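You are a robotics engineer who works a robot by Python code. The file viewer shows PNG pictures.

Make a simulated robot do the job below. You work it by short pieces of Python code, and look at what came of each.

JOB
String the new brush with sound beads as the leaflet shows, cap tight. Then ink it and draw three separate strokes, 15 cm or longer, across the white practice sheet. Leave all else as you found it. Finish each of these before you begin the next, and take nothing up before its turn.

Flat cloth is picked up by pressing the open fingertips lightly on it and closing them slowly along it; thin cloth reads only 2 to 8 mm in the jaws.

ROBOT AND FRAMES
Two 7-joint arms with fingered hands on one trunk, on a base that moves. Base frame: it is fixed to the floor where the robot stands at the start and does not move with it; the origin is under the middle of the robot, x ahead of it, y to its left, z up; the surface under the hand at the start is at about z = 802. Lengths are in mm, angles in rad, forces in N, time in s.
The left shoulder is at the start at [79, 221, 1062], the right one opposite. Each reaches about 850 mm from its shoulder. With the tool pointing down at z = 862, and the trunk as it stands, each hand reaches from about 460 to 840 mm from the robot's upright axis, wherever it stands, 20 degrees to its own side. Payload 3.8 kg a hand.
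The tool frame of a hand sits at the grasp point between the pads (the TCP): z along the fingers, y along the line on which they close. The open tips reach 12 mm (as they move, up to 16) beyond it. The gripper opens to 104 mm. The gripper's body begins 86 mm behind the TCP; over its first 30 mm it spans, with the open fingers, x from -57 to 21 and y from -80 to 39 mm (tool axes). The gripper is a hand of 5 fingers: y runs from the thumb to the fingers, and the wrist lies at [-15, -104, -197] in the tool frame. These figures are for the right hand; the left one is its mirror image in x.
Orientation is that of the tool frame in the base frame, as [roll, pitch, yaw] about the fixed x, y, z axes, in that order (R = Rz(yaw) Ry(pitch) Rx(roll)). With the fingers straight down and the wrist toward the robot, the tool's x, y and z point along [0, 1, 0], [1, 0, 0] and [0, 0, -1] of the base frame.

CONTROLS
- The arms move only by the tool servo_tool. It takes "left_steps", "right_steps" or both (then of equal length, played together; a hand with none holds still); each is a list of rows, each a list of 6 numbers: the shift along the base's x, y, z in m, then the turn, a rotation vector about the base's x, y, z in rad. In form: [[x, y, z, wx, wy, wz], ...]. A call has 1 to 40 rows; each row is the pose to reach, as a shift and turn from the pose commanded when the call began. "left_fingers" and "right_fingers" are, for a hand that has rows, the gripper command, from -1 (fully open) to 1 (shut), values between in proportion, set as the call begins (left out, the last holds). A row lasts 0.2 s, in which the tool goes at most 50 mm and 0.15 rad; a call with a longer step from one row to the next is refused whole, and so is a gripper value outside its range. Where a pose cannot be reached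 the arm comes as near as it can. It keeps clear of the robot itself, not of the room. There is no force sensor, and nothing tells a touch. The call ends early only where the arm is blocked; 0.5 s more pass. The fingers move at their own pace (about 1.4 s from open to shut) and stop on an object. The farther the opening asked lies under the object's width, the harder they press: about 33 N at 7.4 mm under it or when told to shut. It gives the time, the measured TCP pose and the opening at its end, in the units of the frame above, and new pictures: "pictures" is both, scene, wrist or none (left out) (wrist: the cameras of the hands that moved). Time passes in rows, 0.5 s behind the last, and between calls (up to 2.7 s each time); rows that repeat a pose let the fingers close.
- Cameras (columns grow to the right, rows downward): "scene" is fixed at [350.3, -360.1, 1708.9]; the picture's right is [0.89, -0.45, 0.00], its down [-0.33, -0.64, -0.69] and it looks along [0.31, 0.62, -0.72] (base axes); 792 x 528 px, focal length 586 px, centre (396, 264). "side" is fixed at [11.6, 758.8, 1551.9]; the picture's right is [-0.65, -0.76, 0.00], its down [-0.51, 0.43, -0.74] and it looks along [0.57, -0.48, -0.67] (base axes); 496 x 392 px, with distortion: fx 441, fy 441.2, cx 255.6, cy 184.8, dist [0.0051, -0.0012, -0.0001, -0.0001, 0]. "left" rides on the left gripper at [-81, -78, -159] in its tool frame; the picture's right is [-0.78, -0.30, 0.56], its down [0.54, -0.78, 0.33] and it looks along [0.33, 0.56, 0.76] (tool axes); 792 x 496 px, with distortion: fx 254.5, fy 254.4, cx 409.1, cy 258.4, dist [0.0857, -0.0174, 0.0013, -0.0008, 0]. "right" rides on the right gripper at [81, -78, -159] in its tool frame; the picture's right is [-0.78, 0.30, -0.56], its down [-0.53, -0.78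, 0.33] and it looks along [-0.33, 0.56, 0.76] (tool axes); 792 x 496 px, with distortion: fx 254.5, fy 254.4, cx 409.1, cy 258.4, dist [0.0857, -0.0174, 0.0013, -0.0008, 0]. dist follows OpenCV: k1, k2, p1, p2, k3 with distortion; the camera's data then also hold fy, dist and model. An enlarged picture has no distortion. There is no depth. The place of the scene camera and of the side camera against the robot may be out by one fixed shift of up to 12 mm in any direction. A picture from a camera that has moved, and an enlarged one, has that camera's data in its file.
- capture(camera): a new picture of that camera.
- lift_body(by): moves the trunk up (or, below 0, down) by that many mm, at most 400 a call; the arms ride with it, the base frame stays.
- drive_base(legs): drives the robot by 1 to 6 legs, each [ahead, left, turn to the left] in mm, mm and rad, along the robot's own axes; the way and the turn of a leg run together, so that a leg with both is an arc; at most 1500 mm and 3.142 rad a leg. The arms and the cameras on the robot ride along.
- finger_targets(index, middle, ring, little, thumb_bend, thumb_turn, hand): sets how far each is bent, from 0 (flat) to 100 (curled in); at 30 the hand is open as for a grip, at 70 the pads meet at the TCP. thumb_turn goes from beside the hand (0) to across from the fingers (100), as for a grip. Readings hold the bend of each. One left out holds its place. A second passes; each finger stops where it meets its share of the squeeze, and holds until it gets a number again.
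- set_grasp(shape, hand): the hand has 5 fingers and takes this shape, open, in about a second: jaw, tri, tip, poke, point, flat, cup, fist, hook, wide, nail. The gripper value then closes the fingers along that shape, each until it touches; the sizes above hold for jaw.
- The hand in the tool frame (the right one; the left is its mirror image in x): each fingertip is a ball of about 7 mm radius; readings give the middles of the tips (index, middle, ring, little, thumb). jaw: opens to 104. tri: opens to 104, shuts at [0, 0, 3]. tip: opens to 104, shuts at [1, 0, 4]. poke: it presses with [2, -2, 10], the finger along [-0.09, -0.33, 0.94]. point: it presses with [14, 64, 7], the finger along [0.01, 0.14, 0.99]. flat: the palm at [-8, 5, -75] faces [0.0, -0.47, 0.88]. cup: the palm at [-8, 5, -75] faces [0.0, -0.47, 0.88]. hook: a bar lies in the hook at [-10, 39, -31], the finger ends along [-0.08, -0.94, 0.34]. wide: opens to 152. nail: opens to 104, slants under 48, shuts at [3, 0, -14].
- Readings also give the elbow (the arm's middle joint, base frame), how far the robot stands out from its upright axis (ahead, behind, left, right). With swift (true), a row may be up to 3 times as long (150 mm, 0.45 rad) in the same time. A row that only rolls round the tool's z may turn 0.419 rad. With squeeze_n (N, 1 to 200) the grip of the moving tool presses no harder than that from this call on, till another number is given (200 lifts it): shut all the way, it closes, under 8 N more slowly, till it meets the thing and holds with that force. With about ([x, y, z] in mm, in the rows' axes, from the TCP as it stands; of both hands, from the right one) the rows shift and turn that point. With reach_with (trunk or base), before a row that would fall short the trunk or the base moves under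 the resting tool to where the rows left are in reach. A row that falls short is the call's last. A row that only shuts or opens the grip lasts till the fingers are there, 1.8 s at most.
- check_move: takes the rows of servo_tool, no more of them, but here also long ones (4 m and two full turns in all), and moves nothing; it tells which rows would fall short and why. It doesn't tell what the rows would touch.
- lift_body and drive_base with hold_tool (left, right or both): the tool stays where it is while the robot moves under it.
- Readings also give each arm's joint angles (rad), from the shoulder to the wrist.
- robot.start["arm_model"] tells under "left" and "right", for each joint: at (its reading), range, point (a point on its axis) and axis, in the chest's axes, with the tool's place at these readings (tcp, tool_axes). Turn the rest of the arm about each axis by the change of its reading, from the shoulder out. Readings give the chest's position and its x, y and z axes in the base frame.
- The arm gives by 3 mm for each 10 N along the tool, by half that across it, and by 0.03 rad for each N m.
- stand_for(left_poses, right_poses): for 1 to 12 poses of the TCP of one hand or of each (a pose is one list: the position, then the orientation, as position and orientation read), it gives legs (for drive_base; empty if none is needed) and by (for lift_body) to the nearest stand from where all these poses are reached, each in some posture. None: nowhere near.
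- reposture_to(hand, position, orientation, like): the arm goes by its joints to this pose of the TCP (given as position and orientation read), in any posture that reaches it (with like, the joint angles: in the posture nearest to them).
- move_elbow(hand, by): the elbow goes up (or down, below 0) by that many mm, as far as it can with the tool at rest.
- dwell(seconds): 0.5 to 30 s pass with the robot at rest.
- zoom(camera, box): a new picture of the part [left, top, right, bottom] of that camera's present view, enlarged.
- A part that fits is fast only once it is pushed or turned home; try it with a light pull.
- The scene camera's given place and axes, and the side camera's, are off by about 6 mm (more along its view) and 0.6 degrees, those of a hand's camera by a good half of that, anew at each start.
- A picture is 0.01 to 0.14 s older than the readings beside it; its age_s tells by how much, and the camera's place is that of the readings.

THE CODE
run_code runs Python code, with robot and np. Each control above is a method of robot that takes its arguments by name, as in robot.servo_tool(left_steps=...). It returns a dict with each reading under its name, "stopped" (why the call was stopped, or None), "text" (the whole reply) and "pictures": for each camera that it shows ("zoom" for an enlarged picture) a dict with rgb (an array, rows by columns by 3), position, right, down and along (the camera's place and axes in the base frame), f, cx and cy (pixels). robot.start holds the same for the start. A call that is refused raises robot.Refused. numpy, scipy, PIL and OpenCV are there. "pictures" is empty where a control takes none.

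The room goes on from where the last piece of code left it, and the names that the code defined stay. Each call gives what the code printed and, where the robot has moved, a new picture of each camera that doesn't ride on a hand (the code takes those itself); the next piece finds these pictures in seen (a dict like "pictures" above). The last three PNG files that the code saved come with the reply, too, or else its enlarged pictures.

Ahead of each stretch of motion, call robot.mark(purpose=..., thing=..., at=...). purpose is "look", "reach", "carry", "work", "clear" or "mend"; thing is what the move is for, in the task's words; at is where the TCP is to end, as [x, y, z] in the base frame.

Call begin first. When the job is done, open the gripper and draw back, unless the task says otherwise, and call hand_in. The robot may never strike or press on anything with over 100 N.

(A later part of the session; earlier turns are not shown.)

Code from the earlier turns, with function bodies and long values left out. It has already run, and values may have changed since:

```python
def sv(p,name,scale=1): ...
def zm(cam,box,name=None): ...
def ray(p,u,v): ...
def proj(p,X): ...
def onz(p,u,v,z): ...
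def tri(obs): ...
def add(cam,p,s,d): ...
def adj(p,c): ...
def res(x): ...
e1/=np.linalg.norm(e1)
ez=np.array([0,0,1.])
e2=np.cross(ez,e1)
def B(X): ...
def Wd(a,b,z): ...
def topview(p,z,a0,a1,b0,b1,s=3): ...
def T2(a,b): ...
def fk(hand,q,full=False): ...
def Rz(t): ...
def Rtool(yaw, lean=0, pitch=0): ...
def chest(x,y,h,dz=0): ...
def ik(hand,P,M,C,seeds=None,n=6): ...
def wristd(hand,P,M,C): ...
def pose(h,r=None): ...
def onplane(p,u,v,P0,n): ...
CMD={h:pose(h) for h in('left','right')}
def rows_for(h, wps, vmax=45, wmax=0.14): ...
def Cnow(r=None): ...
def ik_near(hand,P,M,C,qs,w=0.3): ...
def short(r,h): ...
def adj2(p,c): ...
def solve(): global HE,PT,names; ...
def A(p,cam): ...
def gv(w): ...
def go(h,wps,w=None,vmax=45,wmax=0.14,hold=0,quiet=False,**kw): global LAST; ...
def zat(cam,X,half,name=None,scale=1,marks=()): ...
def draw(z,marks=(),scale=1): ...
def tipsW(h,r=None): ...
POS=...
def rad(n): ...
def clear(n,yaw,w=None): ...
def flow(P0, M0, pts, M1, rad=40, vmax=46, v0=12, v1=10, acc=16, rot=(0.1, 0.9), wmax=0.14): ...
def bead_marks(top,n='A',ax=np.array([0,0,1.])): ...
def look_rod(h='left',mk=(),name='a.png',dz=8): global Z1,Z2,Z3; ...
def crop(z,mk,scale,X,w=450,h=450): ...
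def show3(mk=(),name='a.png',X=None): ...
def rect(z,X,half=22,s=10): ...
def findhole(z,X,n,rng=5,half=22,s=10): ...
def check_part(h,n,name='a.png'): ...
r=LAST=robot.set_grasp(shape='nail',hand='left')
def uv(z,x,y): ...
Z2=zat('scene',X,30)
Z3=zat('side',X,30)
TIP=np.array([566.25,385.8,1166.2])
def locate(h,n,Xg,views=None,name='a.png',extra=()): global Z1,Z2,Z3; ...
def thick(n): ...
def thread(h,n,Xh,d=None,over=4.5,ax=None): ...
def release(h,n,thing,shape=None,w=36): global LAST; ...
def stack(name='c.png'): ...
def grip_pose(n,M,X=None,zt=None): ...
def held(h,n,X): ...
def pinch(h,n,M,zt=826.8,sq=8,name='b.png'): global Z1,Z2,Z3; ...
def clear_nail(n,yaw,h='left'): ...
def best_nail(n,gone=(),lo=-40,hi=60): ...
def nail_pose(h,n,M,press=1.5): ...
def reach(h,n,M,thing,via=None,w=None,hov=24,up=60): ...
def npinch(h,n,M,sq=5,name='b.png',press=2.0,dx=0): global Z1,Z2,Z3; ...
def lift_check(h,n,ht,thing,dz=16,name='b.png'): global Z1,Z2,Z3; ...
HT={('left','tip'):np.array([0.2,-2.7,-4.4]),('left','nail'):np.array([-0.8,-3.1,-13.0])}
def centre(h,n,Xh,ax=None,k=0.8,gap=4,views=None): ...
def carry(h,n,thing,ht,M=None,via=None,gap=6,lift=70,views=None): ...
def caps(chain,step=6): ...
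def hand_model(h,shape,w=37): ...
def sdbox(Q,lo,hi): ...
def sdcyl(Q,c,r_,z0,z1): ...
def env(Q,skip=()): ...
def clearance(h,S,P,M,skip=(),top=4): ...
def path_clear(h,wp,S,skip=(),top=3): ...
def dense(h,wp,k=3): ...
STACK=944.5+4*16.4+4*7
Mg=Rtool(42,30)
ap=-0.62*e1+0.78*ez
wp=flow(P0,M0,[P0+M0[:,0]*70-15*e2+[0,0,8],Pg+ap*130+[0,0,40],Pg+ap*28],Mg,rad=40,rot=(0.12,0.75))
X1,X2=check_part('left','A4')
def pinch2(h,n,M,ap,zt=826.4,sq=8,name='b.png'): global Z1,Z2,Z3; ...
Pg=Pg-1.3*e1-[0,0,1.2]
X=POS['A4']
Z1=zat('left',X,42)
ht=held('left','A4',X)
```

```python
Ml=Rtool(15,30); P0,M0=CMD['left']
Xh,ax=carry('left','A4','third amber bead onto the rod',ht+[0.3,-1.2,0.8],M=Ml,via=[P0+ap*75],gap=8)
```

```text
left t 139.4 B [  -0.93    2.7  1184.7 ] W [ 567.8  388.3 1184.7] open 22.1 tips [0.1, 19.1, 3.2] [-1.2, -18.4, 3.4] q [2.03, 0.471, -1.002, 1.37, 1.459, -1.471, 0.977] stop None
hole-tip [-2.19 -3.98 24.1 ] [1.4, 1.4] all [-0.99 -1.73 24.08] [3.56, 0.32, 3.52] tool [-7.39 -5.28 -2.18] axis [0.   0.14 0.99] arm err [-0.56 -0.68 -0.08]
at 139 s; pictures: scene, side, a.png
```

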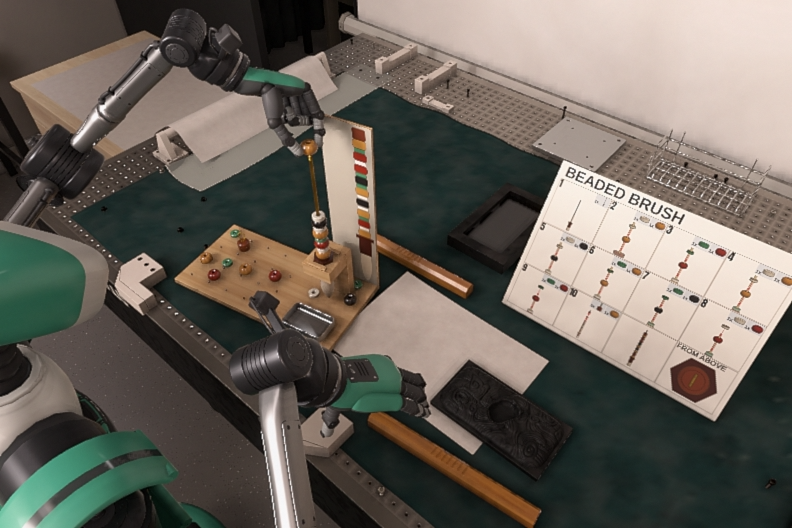

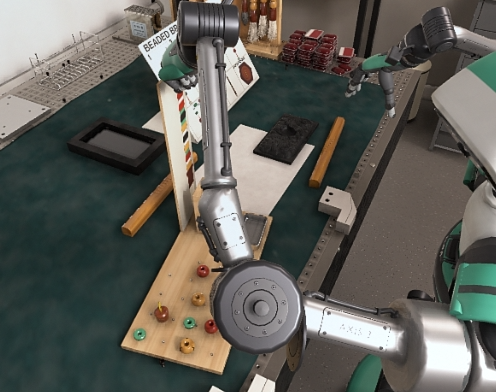

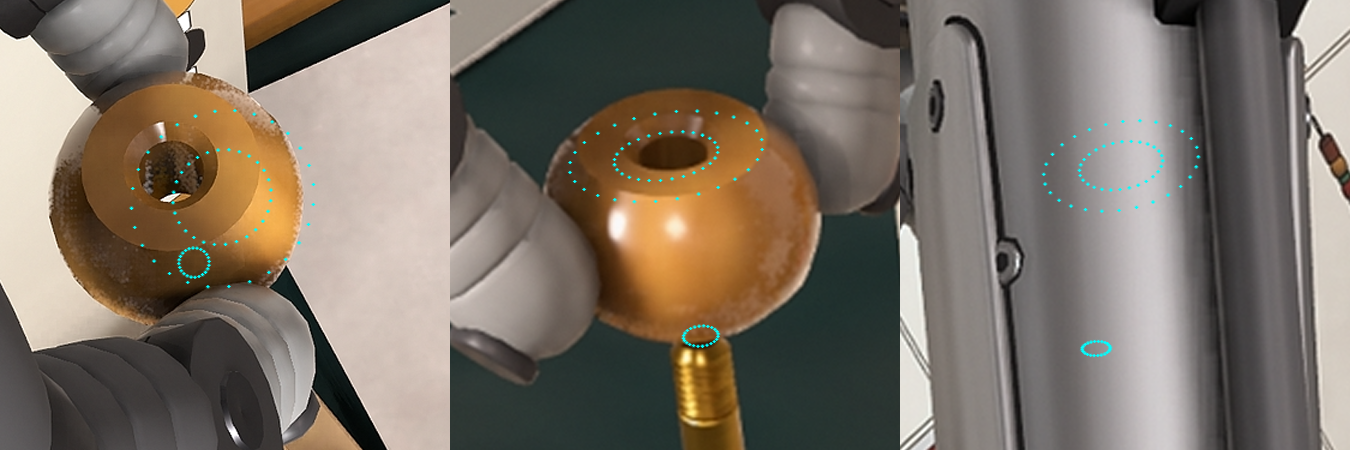

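```python
def two_view(h_uv,s_uv,shift=(-1.9,-0.3,0)):
    a,u,v=uv(Z1,*h_uv); a=dict(a); a['position']=a['position']+np.array(shift)
    X,e=tri([(a,u,v),uv(Z2,s_uv[0]-450,s_uv[1])]); return X,e
Xh,e=two_view((170,166),(671,141)); print(Xh-TIP,e)
Xc,e=two_view((176,199),(683,213)); print('centre',Xc-TIP,e,(Xh-Xc)/np.linalg.norm(Xh-Xc))
P,M=pose('left'); print(M.T@(Xh-P),ht)
Xh2,ax=locate('left','A4',Xh,views=[0,1])
```

```text
[ 0.09  0.78 22.37] [0.21, 0.21]
centre [ 0.1   0.72 13.96] [0.0, 0.0] [-0.    0.01  1.  ]
[-3.05 -1.86 -2.7 ] [-5.4  -1.66 -4.58]
hole-tip [ 1.    0.96 22.35] [1.11, 1.11] all [ 2.23  3.31 18.83] [2.58, 1.78, 1.78] tool [-3.09 -0.93 -2.65] axis [0.03 0.03 1.  ] arm err [-0.56 -0.68 -0.08]
at 139 s; pictures: a.png
```

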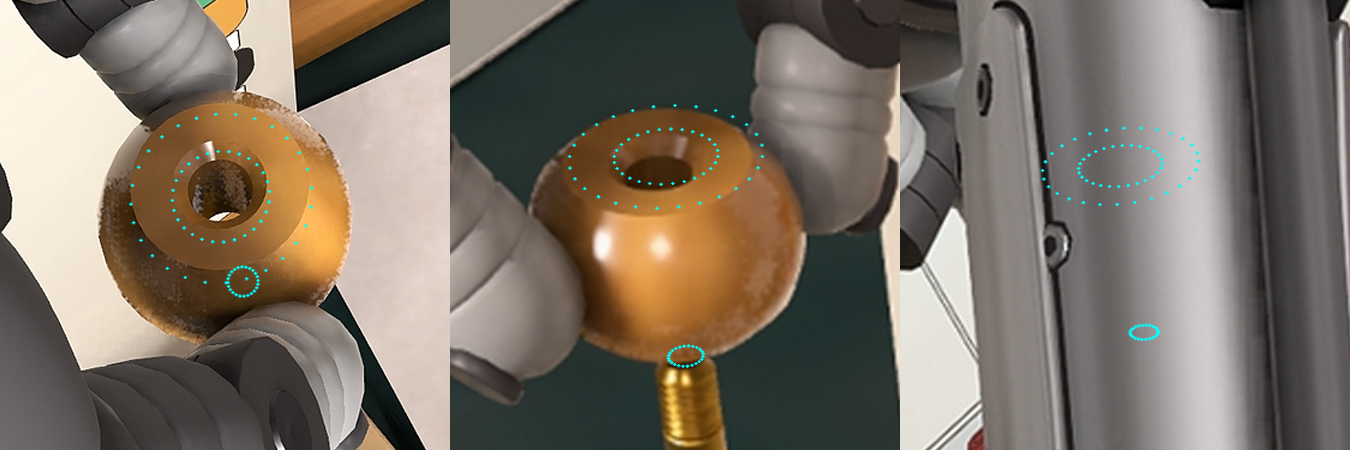

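```python
thread('left','A4',Xh,d=(TIP-Xh)[:2]-[0.7,0],over=3)
```

```text
left t 141.4 B [  -1.55    2.16 1159.2 ] W [ 567.   388.5 1159.2] open 22.1 tips [0.1, 19.1, 3.2] [-1.2, -18.4, 3.4] q [1.99, 0.517, -1.033, 1.452, 1.456, -1.422, 1.009] stop None
at 141 s; pictures: scene, side, a.png
```

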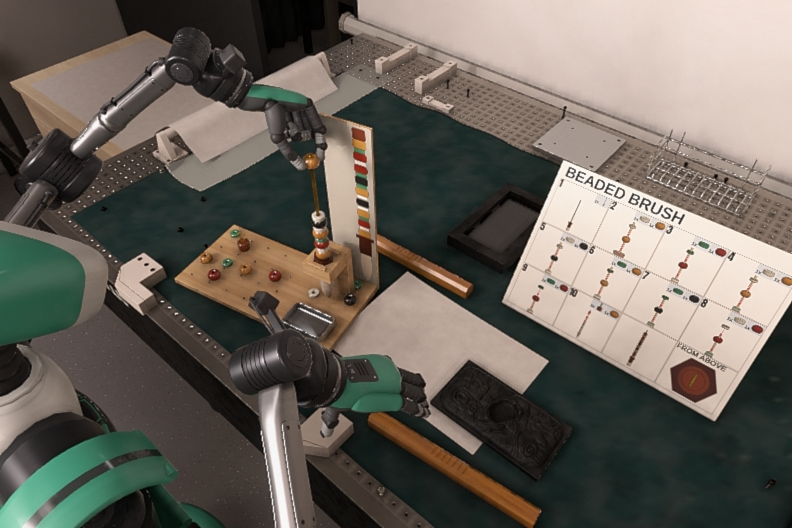

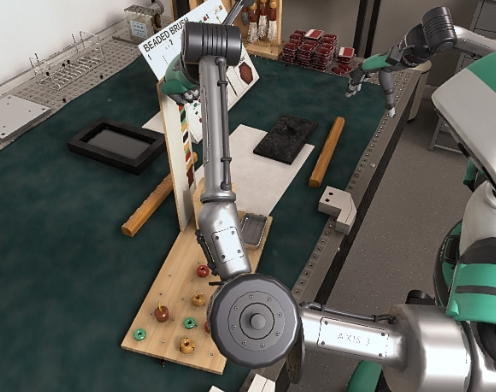

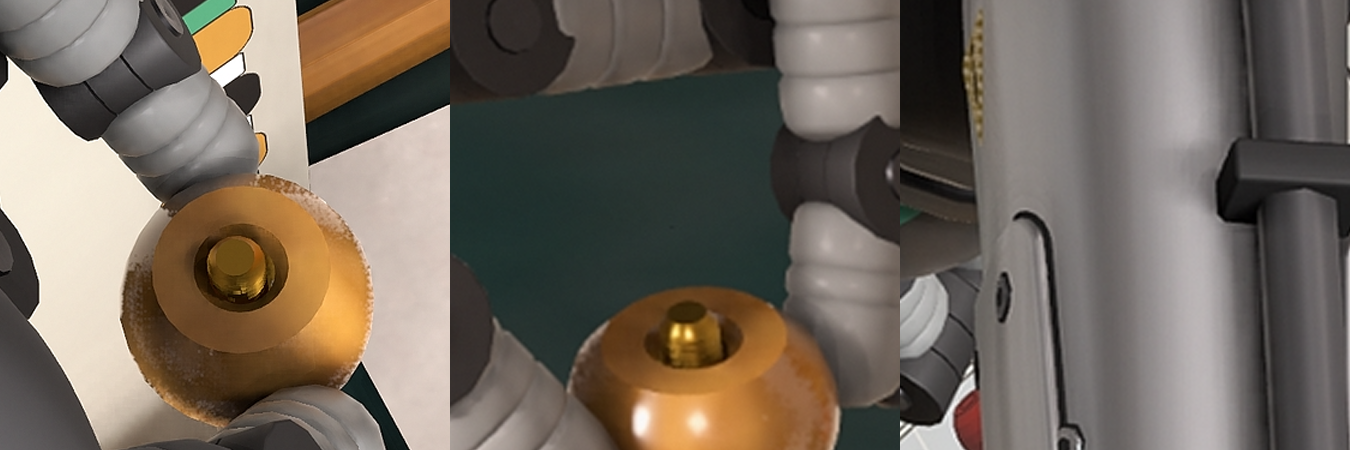

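```python
release('left','A4','third amber bead','nail')
stack(); STACK+=16.4
zc=zat('scene',POS['cap'],20,'b.png',1.2,[('ring',POS['cap'],11.5),('ring',POS['cap']+[0,0,22],5)])
print(POS['cap'],B(POS['cap']))
S=hand_model('left','nail',32)
for n in ('G2','G1'):
  for yaw in (-30,-20,-10,-6,-2,5,70,76,82):
    for lean in (0,-10):
        M=Rtool(yaw,lean); print(n,yaw,lean,round(clear_nail(n,yaw)[0],1),clearance('left',S,nail_pose('left',n,M,3),M,[n],3))
```

```text
[458.46 605.56 839.51] [-241.9    35.76  839.51]
G2 -30 0 -14.9 [(-14.7, 'thumb', 'Ac'), (-10.9, 'curl', 'cap'), (-1.0, 'index', 'A1')]
G2 -30 -10 -14.9 [(-14.2, 'thumb', 'Ac'), (-6.4, 'curl', 'cap'), (-3.2, 'index', 'A1')]
G2 -20 0 -7.3 [(-7.5, 'thumb', 'Ac'), (-7.3, 'curl', 'cap'), (6.4, 'index', 'A1')]
G2 -20 -10 -7.3 [(-6.0, 'thumb', 'Ac'), (-1.0, 'curl', 'cap'), (4.2, 'index', 'A1')]
G2 -10 0 0.4 [(-7.1, 'curl', 'cap'), (0.7, 'thumb', 'Ac'), (10.7, 'thumb', 'R1')]
G2 -10 -10 0.4 [(-2.4, 'curl', 'cap'), (1.8, 'thumb', 'Ac'), (10.5, 'thumb', 'R1')]
G2 -6 0 2.9 [(-5.8, 'curl', 'cap'), (4.0, 'thumb', 'Ac'), (8.4, 'thumb', 'R1')]
G2 -6 -10 2.9 [(-2.2, 'curl', 'cap'), (4.7, 'thumb', 'Ac'), (8.1, 'thumb', 'R1')]
G2 -2 0 1.9 [(-4.1, 'curl', 'cap'), (6.0, 'thumb', 'R1'), (7.2, 'thumb', 'Ac')]
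G2 -2 -10 1.9 [(-1.6, 'curl', 'cap'), (5.7, 'thumb', 'R1'), (7.6, 'thumb', 'Ac')]
G2 5 0 0.2 [(-1.4, 'curl', 'cap'), (1.7, 'thumb', 'R1'), (3.5, 'index', 'cap')]
G2 5 -10 0.2 [(0.4, 'curl', 'cap'), (1.4, 'thumb', 'R1'), (7.0, 'index', 'cap')]
G2 70 0 -0.9 [(2.1, 'curl', 'Ac'), (2.1, 'thumb', 'R1'), (9.1, 'index', 'cap')]
G2 70 -10 -0.9 [(2.0, 'index', 'cap'), (2.4, 'thumb', 'R1'), (8.1, 'curl', 'Ac')]
G2 76 0 0.6 [(0.8, 'curl', 'Ac'), (5.8, 'thumb', 'R1'), (11.8, 'curl', 'board')]
G2 76 -10 0.6 [(6.0, 'index', 'cap'), (6.1, 'thumb', 'R1'), (6.6, 'curl', 'Ac')]
G2 82 0 2.1 [(0.5, 'curl', 'Ac'), (9.4, 'thumb', 'R1'), (9.7, 'curl', 'R1')]
G2 82 -10 2.1 [(5.7, 'curl', 'Ac'), (9.5, 'index', 'cap'), (9.7, 'thumb', 'R1')]
G1 -30 0 12.2 [(11.8, 'curl', 'board'), (17.4, 'index', 'cap'), (19.4, 'palm', 'cap')]
G1 -30 -10 12.2 [(9.6, 'index', 'cap'), (11.4, 'palm', 'cap'), (13.6, 'curl', 'board')]
G1 -20 0 18.0 [(11.8, 'curl', 'board'), (22.3, 'palm', 'cap'), (23.5, 'index', 'cap')]
G1 -20 -10 18.0 [(13.5, 'palm', 'cap'), (13.6, 'curl', 'board'), (15.4, 'index', 'cap')]
G1 -10 0 22.8 [(11.8, 'curl', 'board'), (25.4, 'palm', 'cap'), (29.0, 'index', 'cap')]
G1 -10 -10 22.8 [(13.6, 'curl', 'board'), (16.3, 'palm', 'cap'), (20.8, 'index', 'cap')]
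G1 -6 0 19.9 [(11.8, 'curl', 'board'), (26.8, 'palm', 'cap'), (31.1, 'index', 'cap')]
G1 -6 -10 19.9 [(13.6, 'curl', 'board'), (17.6, 'palm', 'cap'), (22.7, 'index', 'cap')]
G1 -2 0 16.9 [(11.8, 'curl', 'board'), (28.1, 'palm', 'cap'), (33.1, 'index', 'cap')]
G1 -2 -10 16.9 [(13.6, 'curl', 'board'), (19.0, 'palm', 'cap'), (24.7, 'index', 'cap')]
G1 5 0 11.7 [(11.8, 'curl', 'board'), (30.5, 'palm', 'cap'), (31.2, 'thumb', 'Ac')]
G1 5 -10 11.7 [(13.6, 'curl', 'board'), (21.6, 'palm', 'cap'), (28.1, 'thumb', 'Ac')]
G1 70 0 1.2 [(-2.7, 'thumb', 'cap'), (11.8, 'curl', 'board'), (21.9, 'thumb', 'G2')]
G1 70 -10 1.2 [(-9.4, 'thumb', 'cap'), (13.6, 'curl', 'board'), (22.3, 'thumb', 'G2')]
G1 76 0 -3.7 [(-7.1, 'thumb', 'cap'), (11.8, 'curl', 'board'), (23.4, 'thumb', 'G2')]
G1 76 -10 -3.7 [(-13.6, 'thumb', 'cap'), (13.6, 'curl', 'board'), (24.1, 'thumb', 'G2')]
G1 82 0 -8.9 [(-12.2, 'thumb', 'cap'), (11.8, 'curl', 'board'), (25.9, 'thumb', 'G2')]
G1 82 -10 -8.9 [(-16.2, 'thumb', 'cap'), (13.6, 'curl', 'board'), (26.9, 'thumb', 'G2')]
at 143 s; pictures: scene, side, c.png, b.png
```

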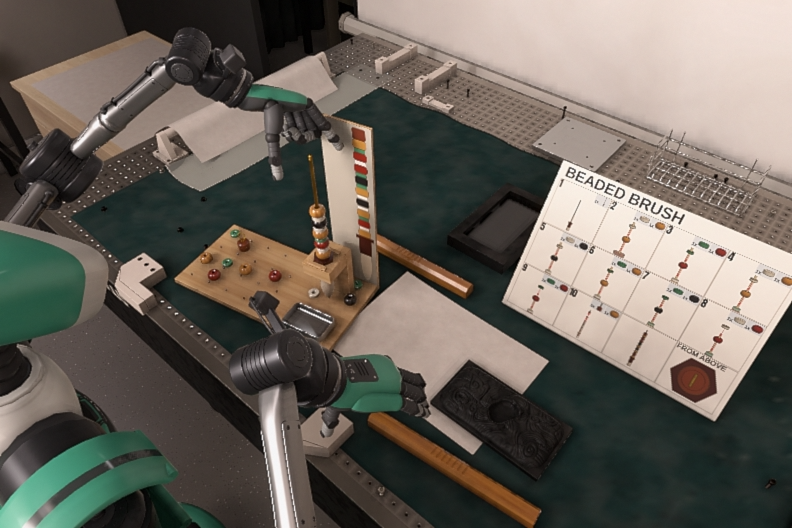

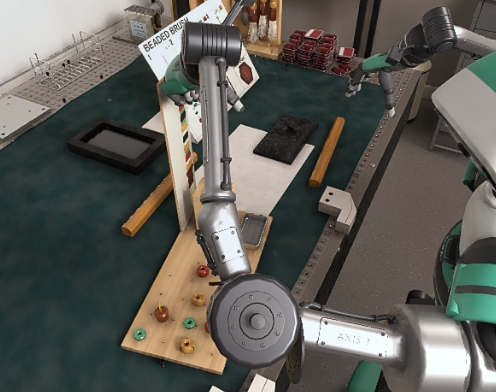

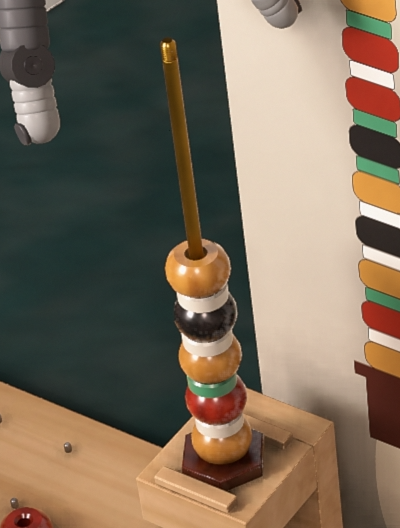

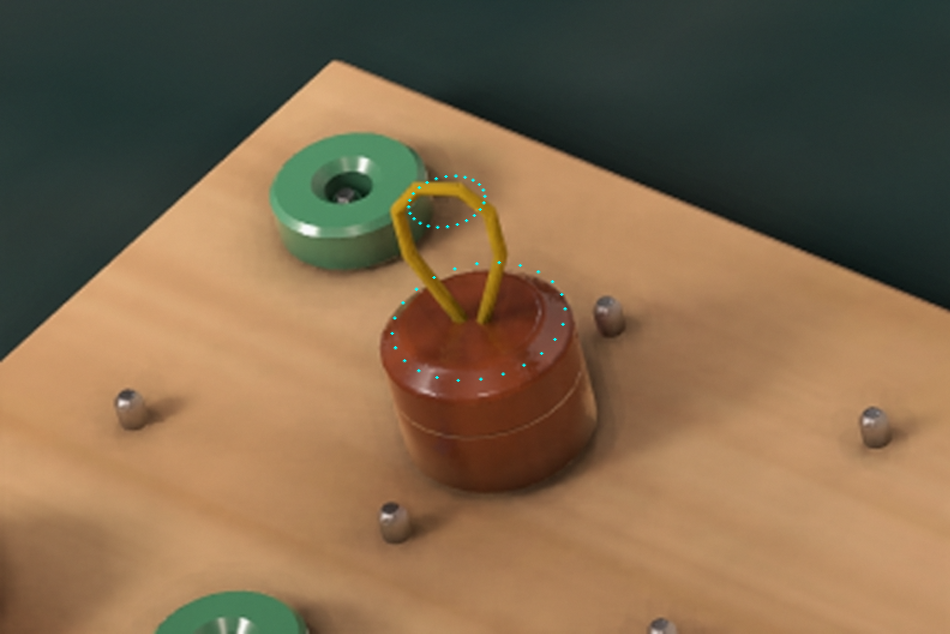

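```python
Mg=Rtool(-8)
reach('left','G1',Mg,'second green spacer',w=31,hov=26,up=80)
X1,X2=check_part('left','G1')
```

```text
left t 145.7 B [-290.25   60.83  834.8 ] W [451.7 659.6 834.8] open 31.1 tips [-2.1, 22.5, -14.0] [-0.7, -23.6, -15.1] q [1.353, 1.22, -1.1, 1.703, 1.482, -0.983, -0.098] stop None
G1 hand cam shift [-1.1 -0.8  0. ] 1.17  scene [-0.3  0.4  0. ] 1.34
at 146 s; pictures: scene, side, a.png
```

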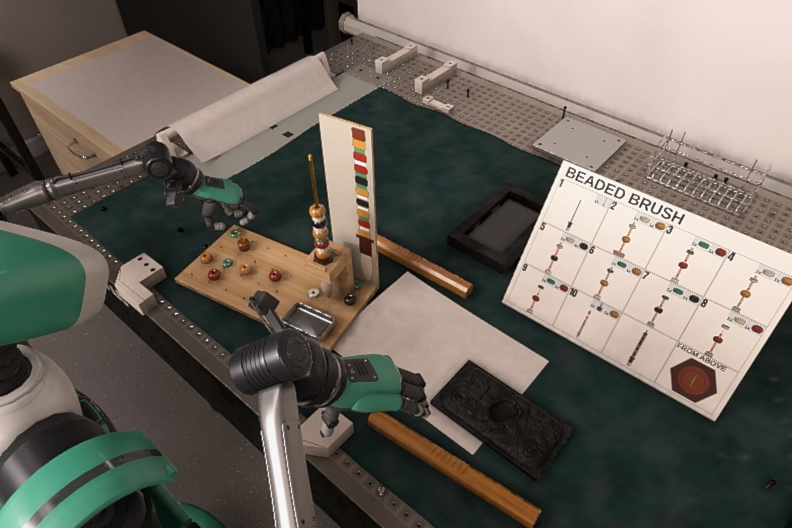

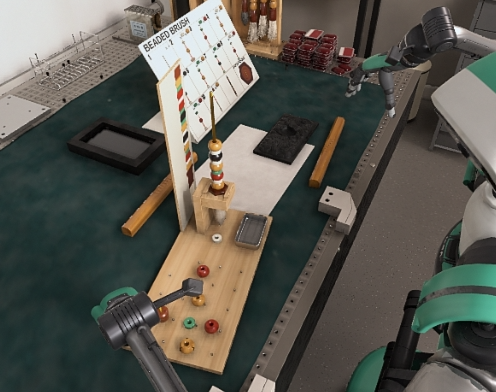

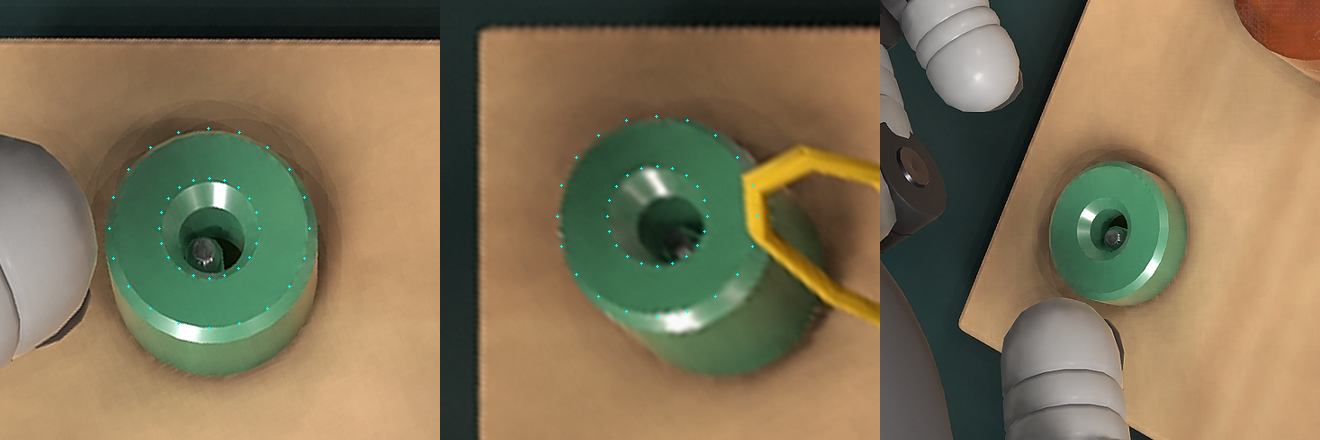

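```python
POS['G1']=0.7*X1+0.3*X2
ht=npinch('left','G1',Mg,name='c.png',press=4)
if 14.5<LAST['left_opening']<21 and abs(ht[0]+2)<2.5:
    ok,ht2=lift_check('left','G1',ht,'second green spacer onto the rod',dz=18)
    if ok: Xh,ax=carry('left','G1','second green spacer onto the rod',HT['left','nail'],lift=80,gap=7)
```

```text
down [ 0.71 -0.98  2.2 ]
left t 148.3 B [-288.61   60.92  809.1 ] W [452.7 658.3 809.1] open 19.0 tips [-2.5, 14.7, -14.9] [-2.2, -17.2, -16.2] q [1.306, 1.21, -1.114, 1.693, 1.459, -0.922, -0.103] stop None
in tool [  0.63  -1.13 -16.4 ] 1.3
at 148 s; pictures: scene, side, c.png
```

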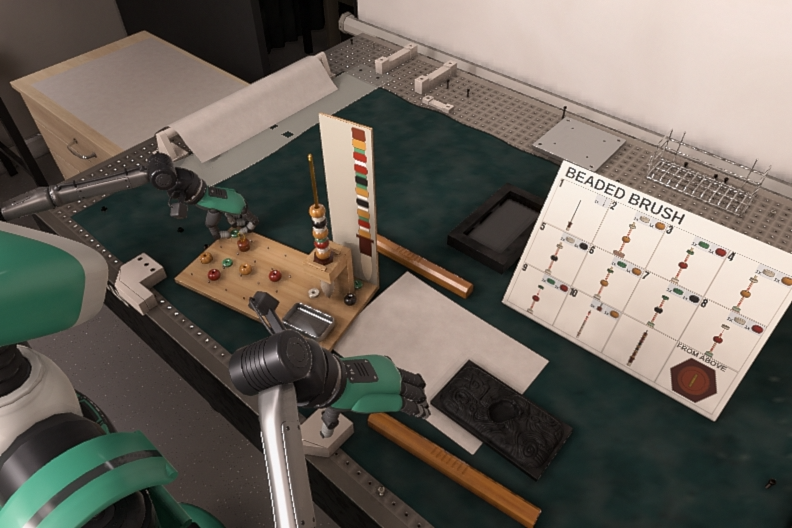

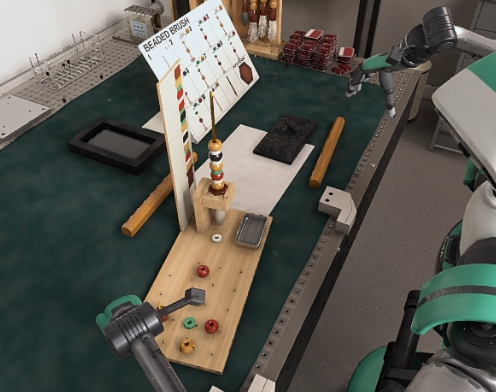

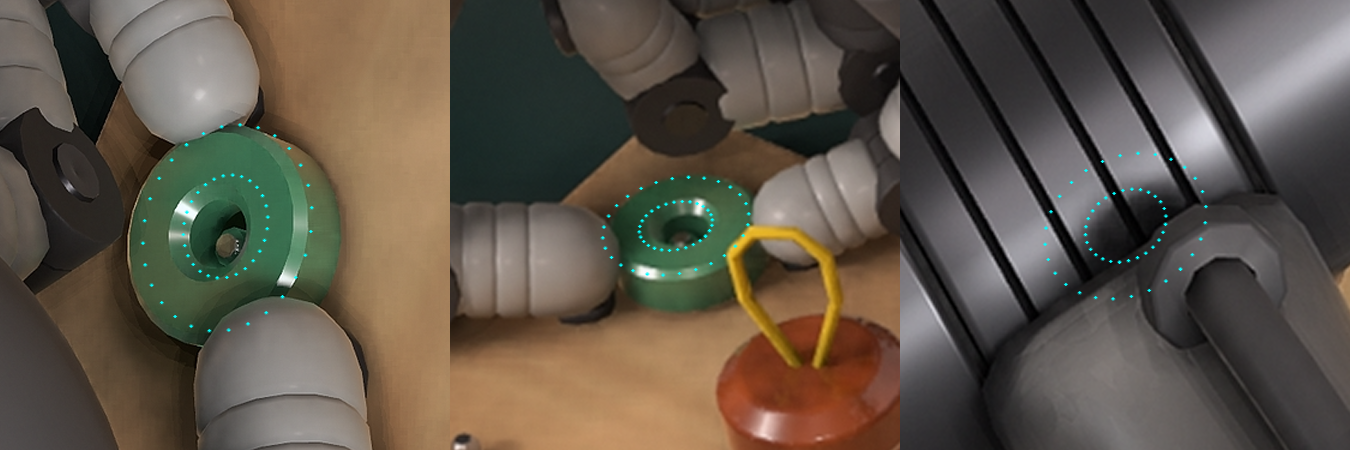

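```python
robot.mark(purpose='mend',thing='second green spacer',at=[float(x) for x in CMD['left'][0]])
P0=CMD['left'][0]; Pn=P0+Mg[:,0]*2.6
go('left',[(P0+[0,0,4.5],Mg),(Pn+[0,0,4.5],Mg),(Pn,Mg)],w=28)
go('left',[(Pn,Mg)],w=0,squeeze_n=5,hold=3)
X=POS['G1']; Z1=zat('left',X,42); Z2=zat('scene',X,30); Z3=zat('side',X,30); show3(bead_marks(X,'G')[:2],'c.png',X); ht=held('left','G1',X)
if 14.5<LAST['left_opening']<21 and abs(ht[0]+2)<1.6:
    ok,ht2=lift_check('left','G1',ht,'second green spacer onto the rod',dz=18)
    if ok: Xh,ax=carry('left','G1','second green spacer onto the rod',HT['left','nail'],lift=80,gap=7)
```

```text
left t 149.4 B [-289.9    61.68  808.9 ] W [452.6 659.8 808.9] open 27.5 tips [-2.9, 19.4, -15.2] [-2.2, -20.9, -15.8] q [1.304, 1.211, -1.11, 1.686, 1.464, -0.925, -0.112] stop None
left t 150.7 B [-290.79   61.81  810.1 ] W [452.2 660.6 810.1] open 18.9 tips [-3.2, 16.1, -15.0] [-2.7, -17.0, -16.1] q [1.304, 1.211, -1.11, 1.686, 1.464, -0.923, -0.112] stop None
in tool [ -2.47  -0.9  -15.39] 1.25
left t 151.8 B [-291.96   61.52  826.4 ] W [451.3 661.4 826.4] open 17.3 tips [-3.1, 15.7, -13.6] [-3.2, -15.7, -14.2] q [1.325, 1.215, -1.091, 1.693, 1.475, -0.965, -0.108] stop None
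after lift [ -2.01  -1.58 -14.  ] 1.24 0.8
left t 155.2 B [   1.62    2.89 1168.7 ] W [ 569.4  386.3 1168.7] open 16.9 tips [-3.0, 15.0, -13.4] [-3.2, -15.7, -14.2] q [2.189, 0.244, -1.14, 1.208, 1.236, -1.744, 0.77] stop None
hole-tip [ 0.86 -1.36 16.89] [0.2, 0.2] all [ 1.56 -0.91 17.19] [1.65, 1.01, 0.7] tool [ -1.22  -2.7  -14.39] axis [0. 0. 1.] arm err [ 0.36 -1.08  1.5 ]
at 155 s; pictures: scene, side, c.png, b.png, a.png
```

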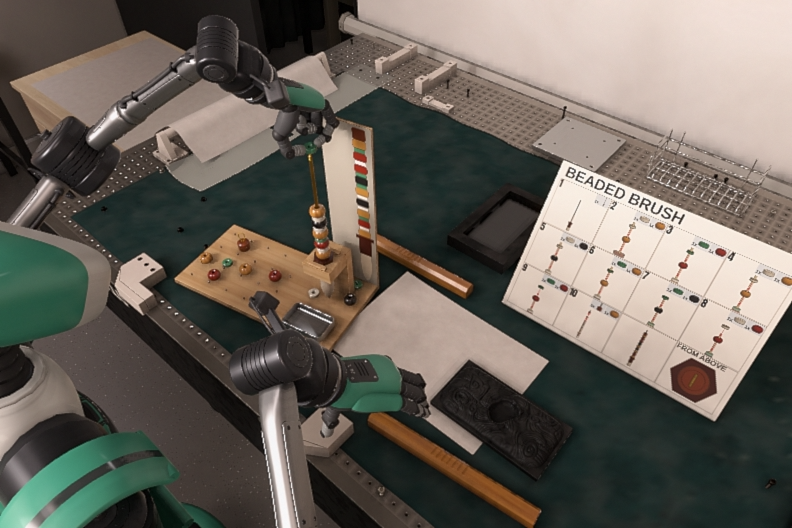

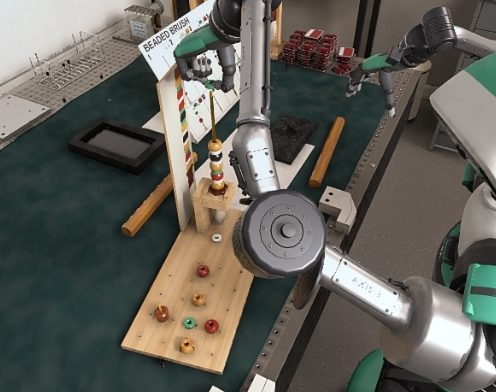

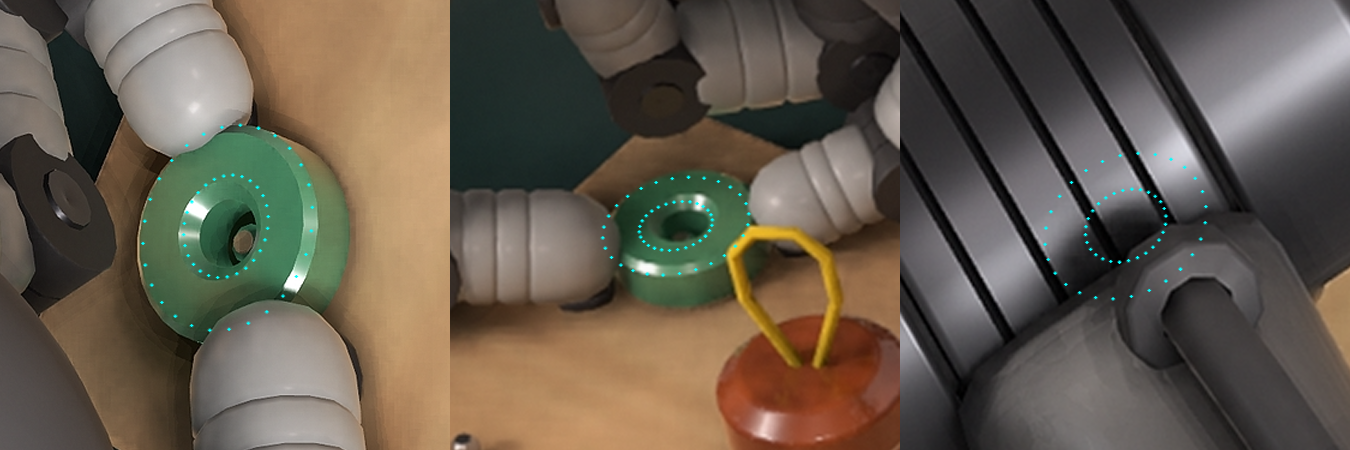

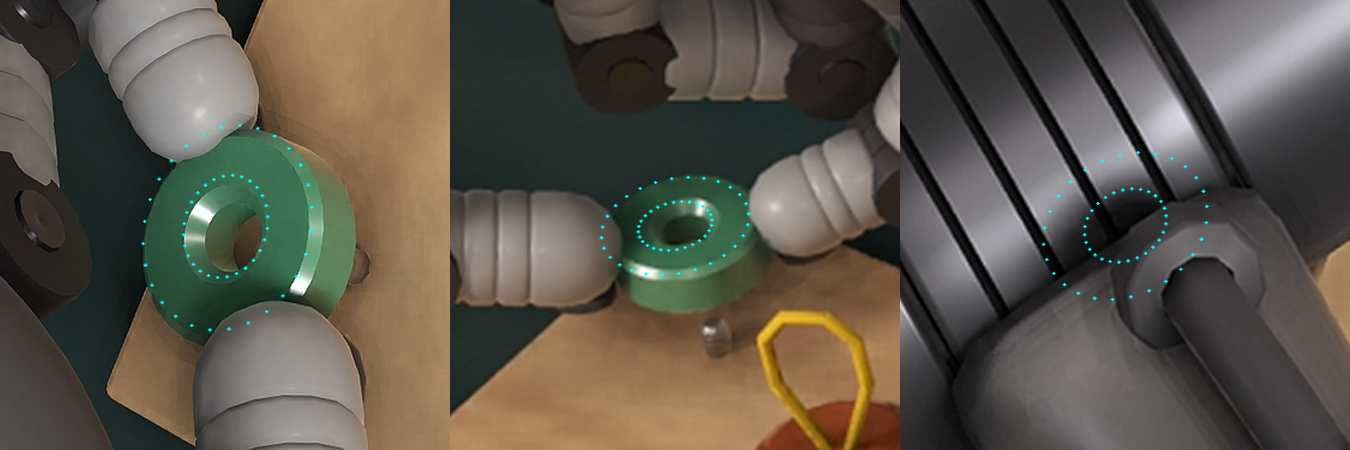

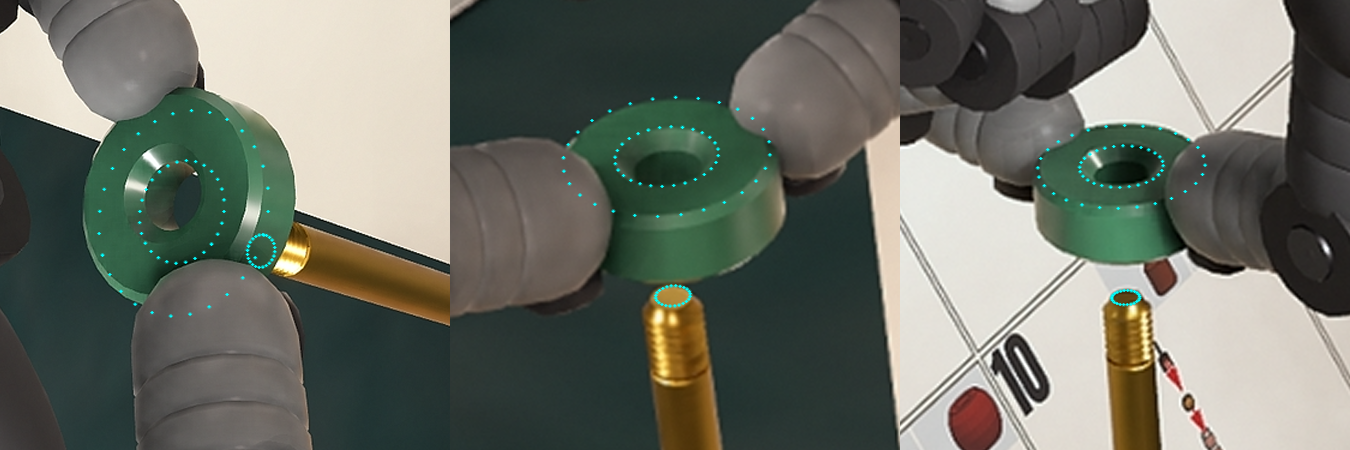

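```python
thread('left','G1',Xh,d=(TIP-Xh)[:2]-[0.8,0])
S=hand_model('right','tip',36); C=Cnow()
for lean in (-15,-22,-30):
    for yaw in (0,10,20,30):
        M=Rtool(yaw,lean); Pg=grip_pose('K2',M); q,e,mg=ik('right',Pg,M,C,seeds=[np.array(LAST['right_joint angles'])])
        print(lean,yaw,clearance('right',S,Pg,M,['K2'],3),q,round(mg.min(),2))
print([(y,round(float(clear('R2',y)),1)) for y in range(-30,50,5)])
```

```text
left t 156.8 B [  -0.77    2.23 1146.9 ] W [ 567.5  387.9 1146.9] open 16.9 tips [-3.0, 15.0, -13.4] [-3.2, -15.7, -14.2] q [2.142, 0.281, -1.143, 1.292, 1.223, -1.73, 0.806] stop None
-15 0 [(-7.4, 'thumb', 'block'), (-3.0, 'palm', 'block'), (-1.3, 'wrist', 'block')] [ 1.92  0.5  -1.82  1.72 -2.21  1.21 -1.26] 0.65
-15 10 [(-1.2, 'thumb', 'block'), (4.2, 'wrist', 'block'), (4.5, 'palm', 'block')] [ 1.87  0.57 -1.76  1.73 -2.21  1.11 -1.47] 0.65
-15 20 [(4.6, 'thumb', 'block'), (8.0, 'index', 'G4'), (8.6, 'index', 'post')] [ 1.82  0.61 -1.7   1.72 -2.16  1.01 -1.7 ] 0.7
-15 30 [(4.2, 'index', 'post'), (4.5, 'index', 'G4'), (10.8, 'thumb', 'block')] [ 1.79  0.64 -1.66  1.69 -2.06  0.92 -1.97] 0.8
-22 0 [(1.1, 'thumb', 'block'), (6.7, 'thumb', 'hair'), (10.7, 'palm', 'block')] [ 1.88  0.58 -1.8   1.79 -2.3   1.13 -1.18] 0.57
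-22 10 [(6.9, 'thumb', 'block'), (11.8, 'thumb', 'hair'), (11.9, 'index', 'G4')] [ 1.81  0.64 -1.72  1.78 -2.27  1.02 -1.42] 0.59
-22 20 [(8.0, 'index', 'G4'), (8.5, 'index', 'post'), (11.8, 'thumb', 'tray')] [ 1.76  0.68 -1.65  1.75 -2.18  0.91 -1.69] 0.69
-22 30 [(4.1, 'index', 'post'), (4.8, 'index', 'G4'), (11.9, 'thumb', 'tray')] [ 1.74  0.7  -1.62  1.69 -2.02  0.82 -1.99] 0.82
-30 0 [(7.5, 'thumb', 'hair'), (10.9, 'thumb', 'block'), (12.4, 'thumb', 'tray')] [ 1.82  0.67 -1.76  1.85 -2.41  1.03 -1.09] 0.45
-30 10 [(11.1, 'thumb', 'tray'), (11.8, 'index', 'G4'), (12.6, 'thumb', 'hair')] [ 1.72  0.72 -1.65  1.82 -2.34  0.91 -1.37] 0.52
-30 20 [(8.0, 'index', 'G4'), (8.5, 'index', 'post'), (10.8, 'thumb', 'tray')] [ 1.65  0.75 -1.56  1.77 -2.19  0.8  -1.69] 0.67
-30 30 [(4.1, 'index', 'post'), (4.8, 'index', 'G4'), (11.3, 'thumb', 'tray')] [ 1.67  0.75 -1.58  1.69 -1.94  0.7  -2.03] 0.83
[(-30, -4.0), (-25, -6.0), (-20, -6.8), (-15, -5.6), (-10, -3.5), (-5, -2.6), (0, -2.6), (5, -1.5), (10, 0.3), (15, 2.5), (20, 4.9), (25, 7.4), (30, 10.0), (35, 12.5), (40, 10.7), (45, 9.0)]
at 157 s; pictures: scene, side, a.png
```

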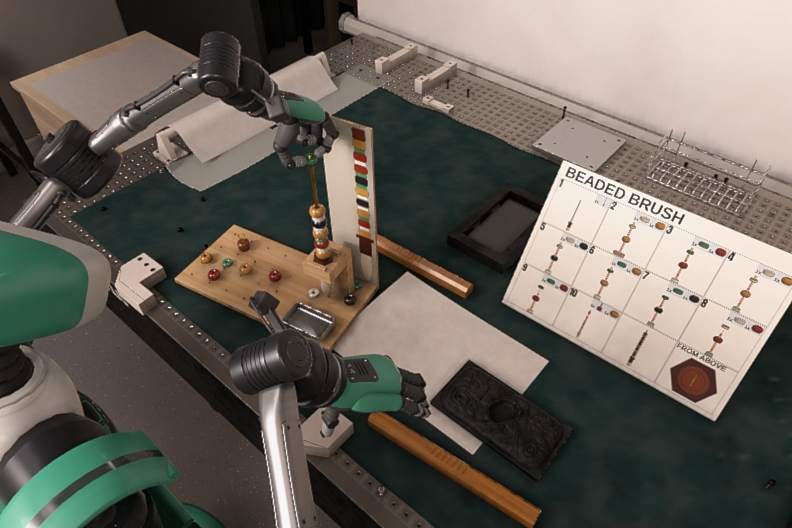

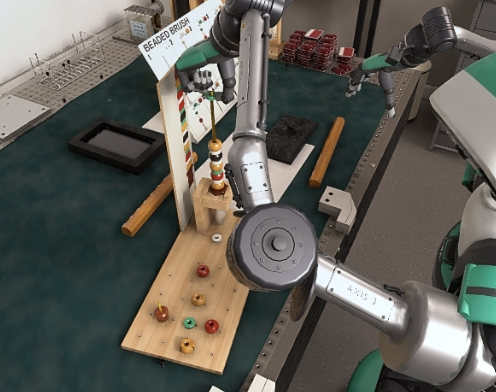

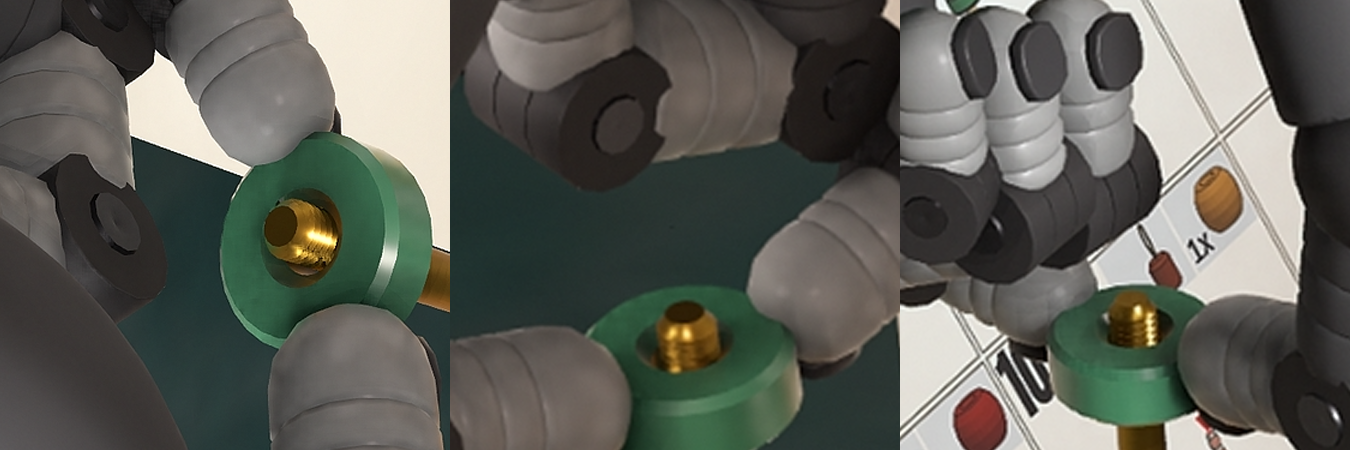

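```python
release('left','G1','second green spacer','tip'); STACK+=7
stack()
Mk=Rtool(18,-22); Pk=grip_pose('K2',Mk,zt=826.4); apk=0.55*e1-0.1*e2+0.83*ez
robot.mark(purpose='reach',thing='second black bead',at=[float(x) for x in Pk])
LAST=robot.set_grasp(shape='tip',hand='right')
CMD['right']=pose('right')
def go2(wl,wr,w_l=None,w_r=None,**kw):
    global LAST
    rl,rr=rows_for('left',wl),rows_for('right',wr); n=max(len(rl),len(rr))
    rl+=[rl[-1]]*(n-len(rl)); rr+=[rr[-1]]*(n-len(rr))
    c=robot.check_move(left_steps=rl,right_steps=rr)['text']
    if not c.startswith('every'): print(c); return
    a={}
    if w_l is not None: a['left_fingers']=gv(w_l)
    if w_r is not None: a['right_fingers']=gv(w_r)
    r=LAST=robot.servo_tool(left_steps=rl,right_steps=rr,**a,**kw)
    CMD['left']=(np.array(wl[-1][0]),wl[-1][1]); CMD['right']=(np.array(wr[-1][0]),wr[-1][1])
    if r['stopped']: print('STOPPED',r['text']); CMD['left']=pose('left'); CMD['right']=pose('right')
    short(r,'left'); short(r,'right')
P0,M0=CMD['left']; MgL=Rtool(30); PwL=grip_pose('R2',MgL)-20*e1+[0,0,55]
wl=flow(P0,M0,[P0+M0[:,0]*60+[0,0,8],PwL+[0,0,80],PwL],MgL,rad=35)
P0,M0=CMD['right']
wr=flow(P0,M0,[Pk+apk*130-30*e2,Pk+apk*42],Mk,rad=60,rot=(0.0,0.8))
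print(path_clear('right',dense('right',wr),hand_model('right','tip',45),['K2']))
go2(wl,wr,37,36)
T=tipsW('right'); mk=[('ball',T[0],7),('ball',T[4],7)]+[('ring',POS[n],4.8) for n in('K2','G4','W4')]
Z1=zat('right',POS['K2']+[0,0,15],75,'a.png',1.5,mk); Z2=zat('scene',POS['K2']+[0,0,20],30,'b.png',1.5,mk)
```

```text
[(24.8, 35, 'thumb', 'block'), (26.0, 34, 'thumb', 'block'), (27.2, 33, 'thumb', 'block')]
left t 162.4 B [-146.86   -4.93  884.5 ] W [478.8 504.2 884.5] open 39.0 tips [0.2, 25.8, 4.4] [-0.2, -27.2, 2.8] q [1.635, 0.906, -1.314, 2.04, 0.913, -1.504, 1.223] stop None
right t 162.4 B [ 64.05   9.83 866.6 ] W [610.5 338.8 866.6] open 35.5 tips [0.0, 25.1, 4.0] [-0.2, -26.2, 2.7] q [1.401, 0.682, -1.124, 1.794, -2.281, 1.199, -1.901] stop None
at 162 s; pictures: scene, side, c.png, a.png, b.png
```

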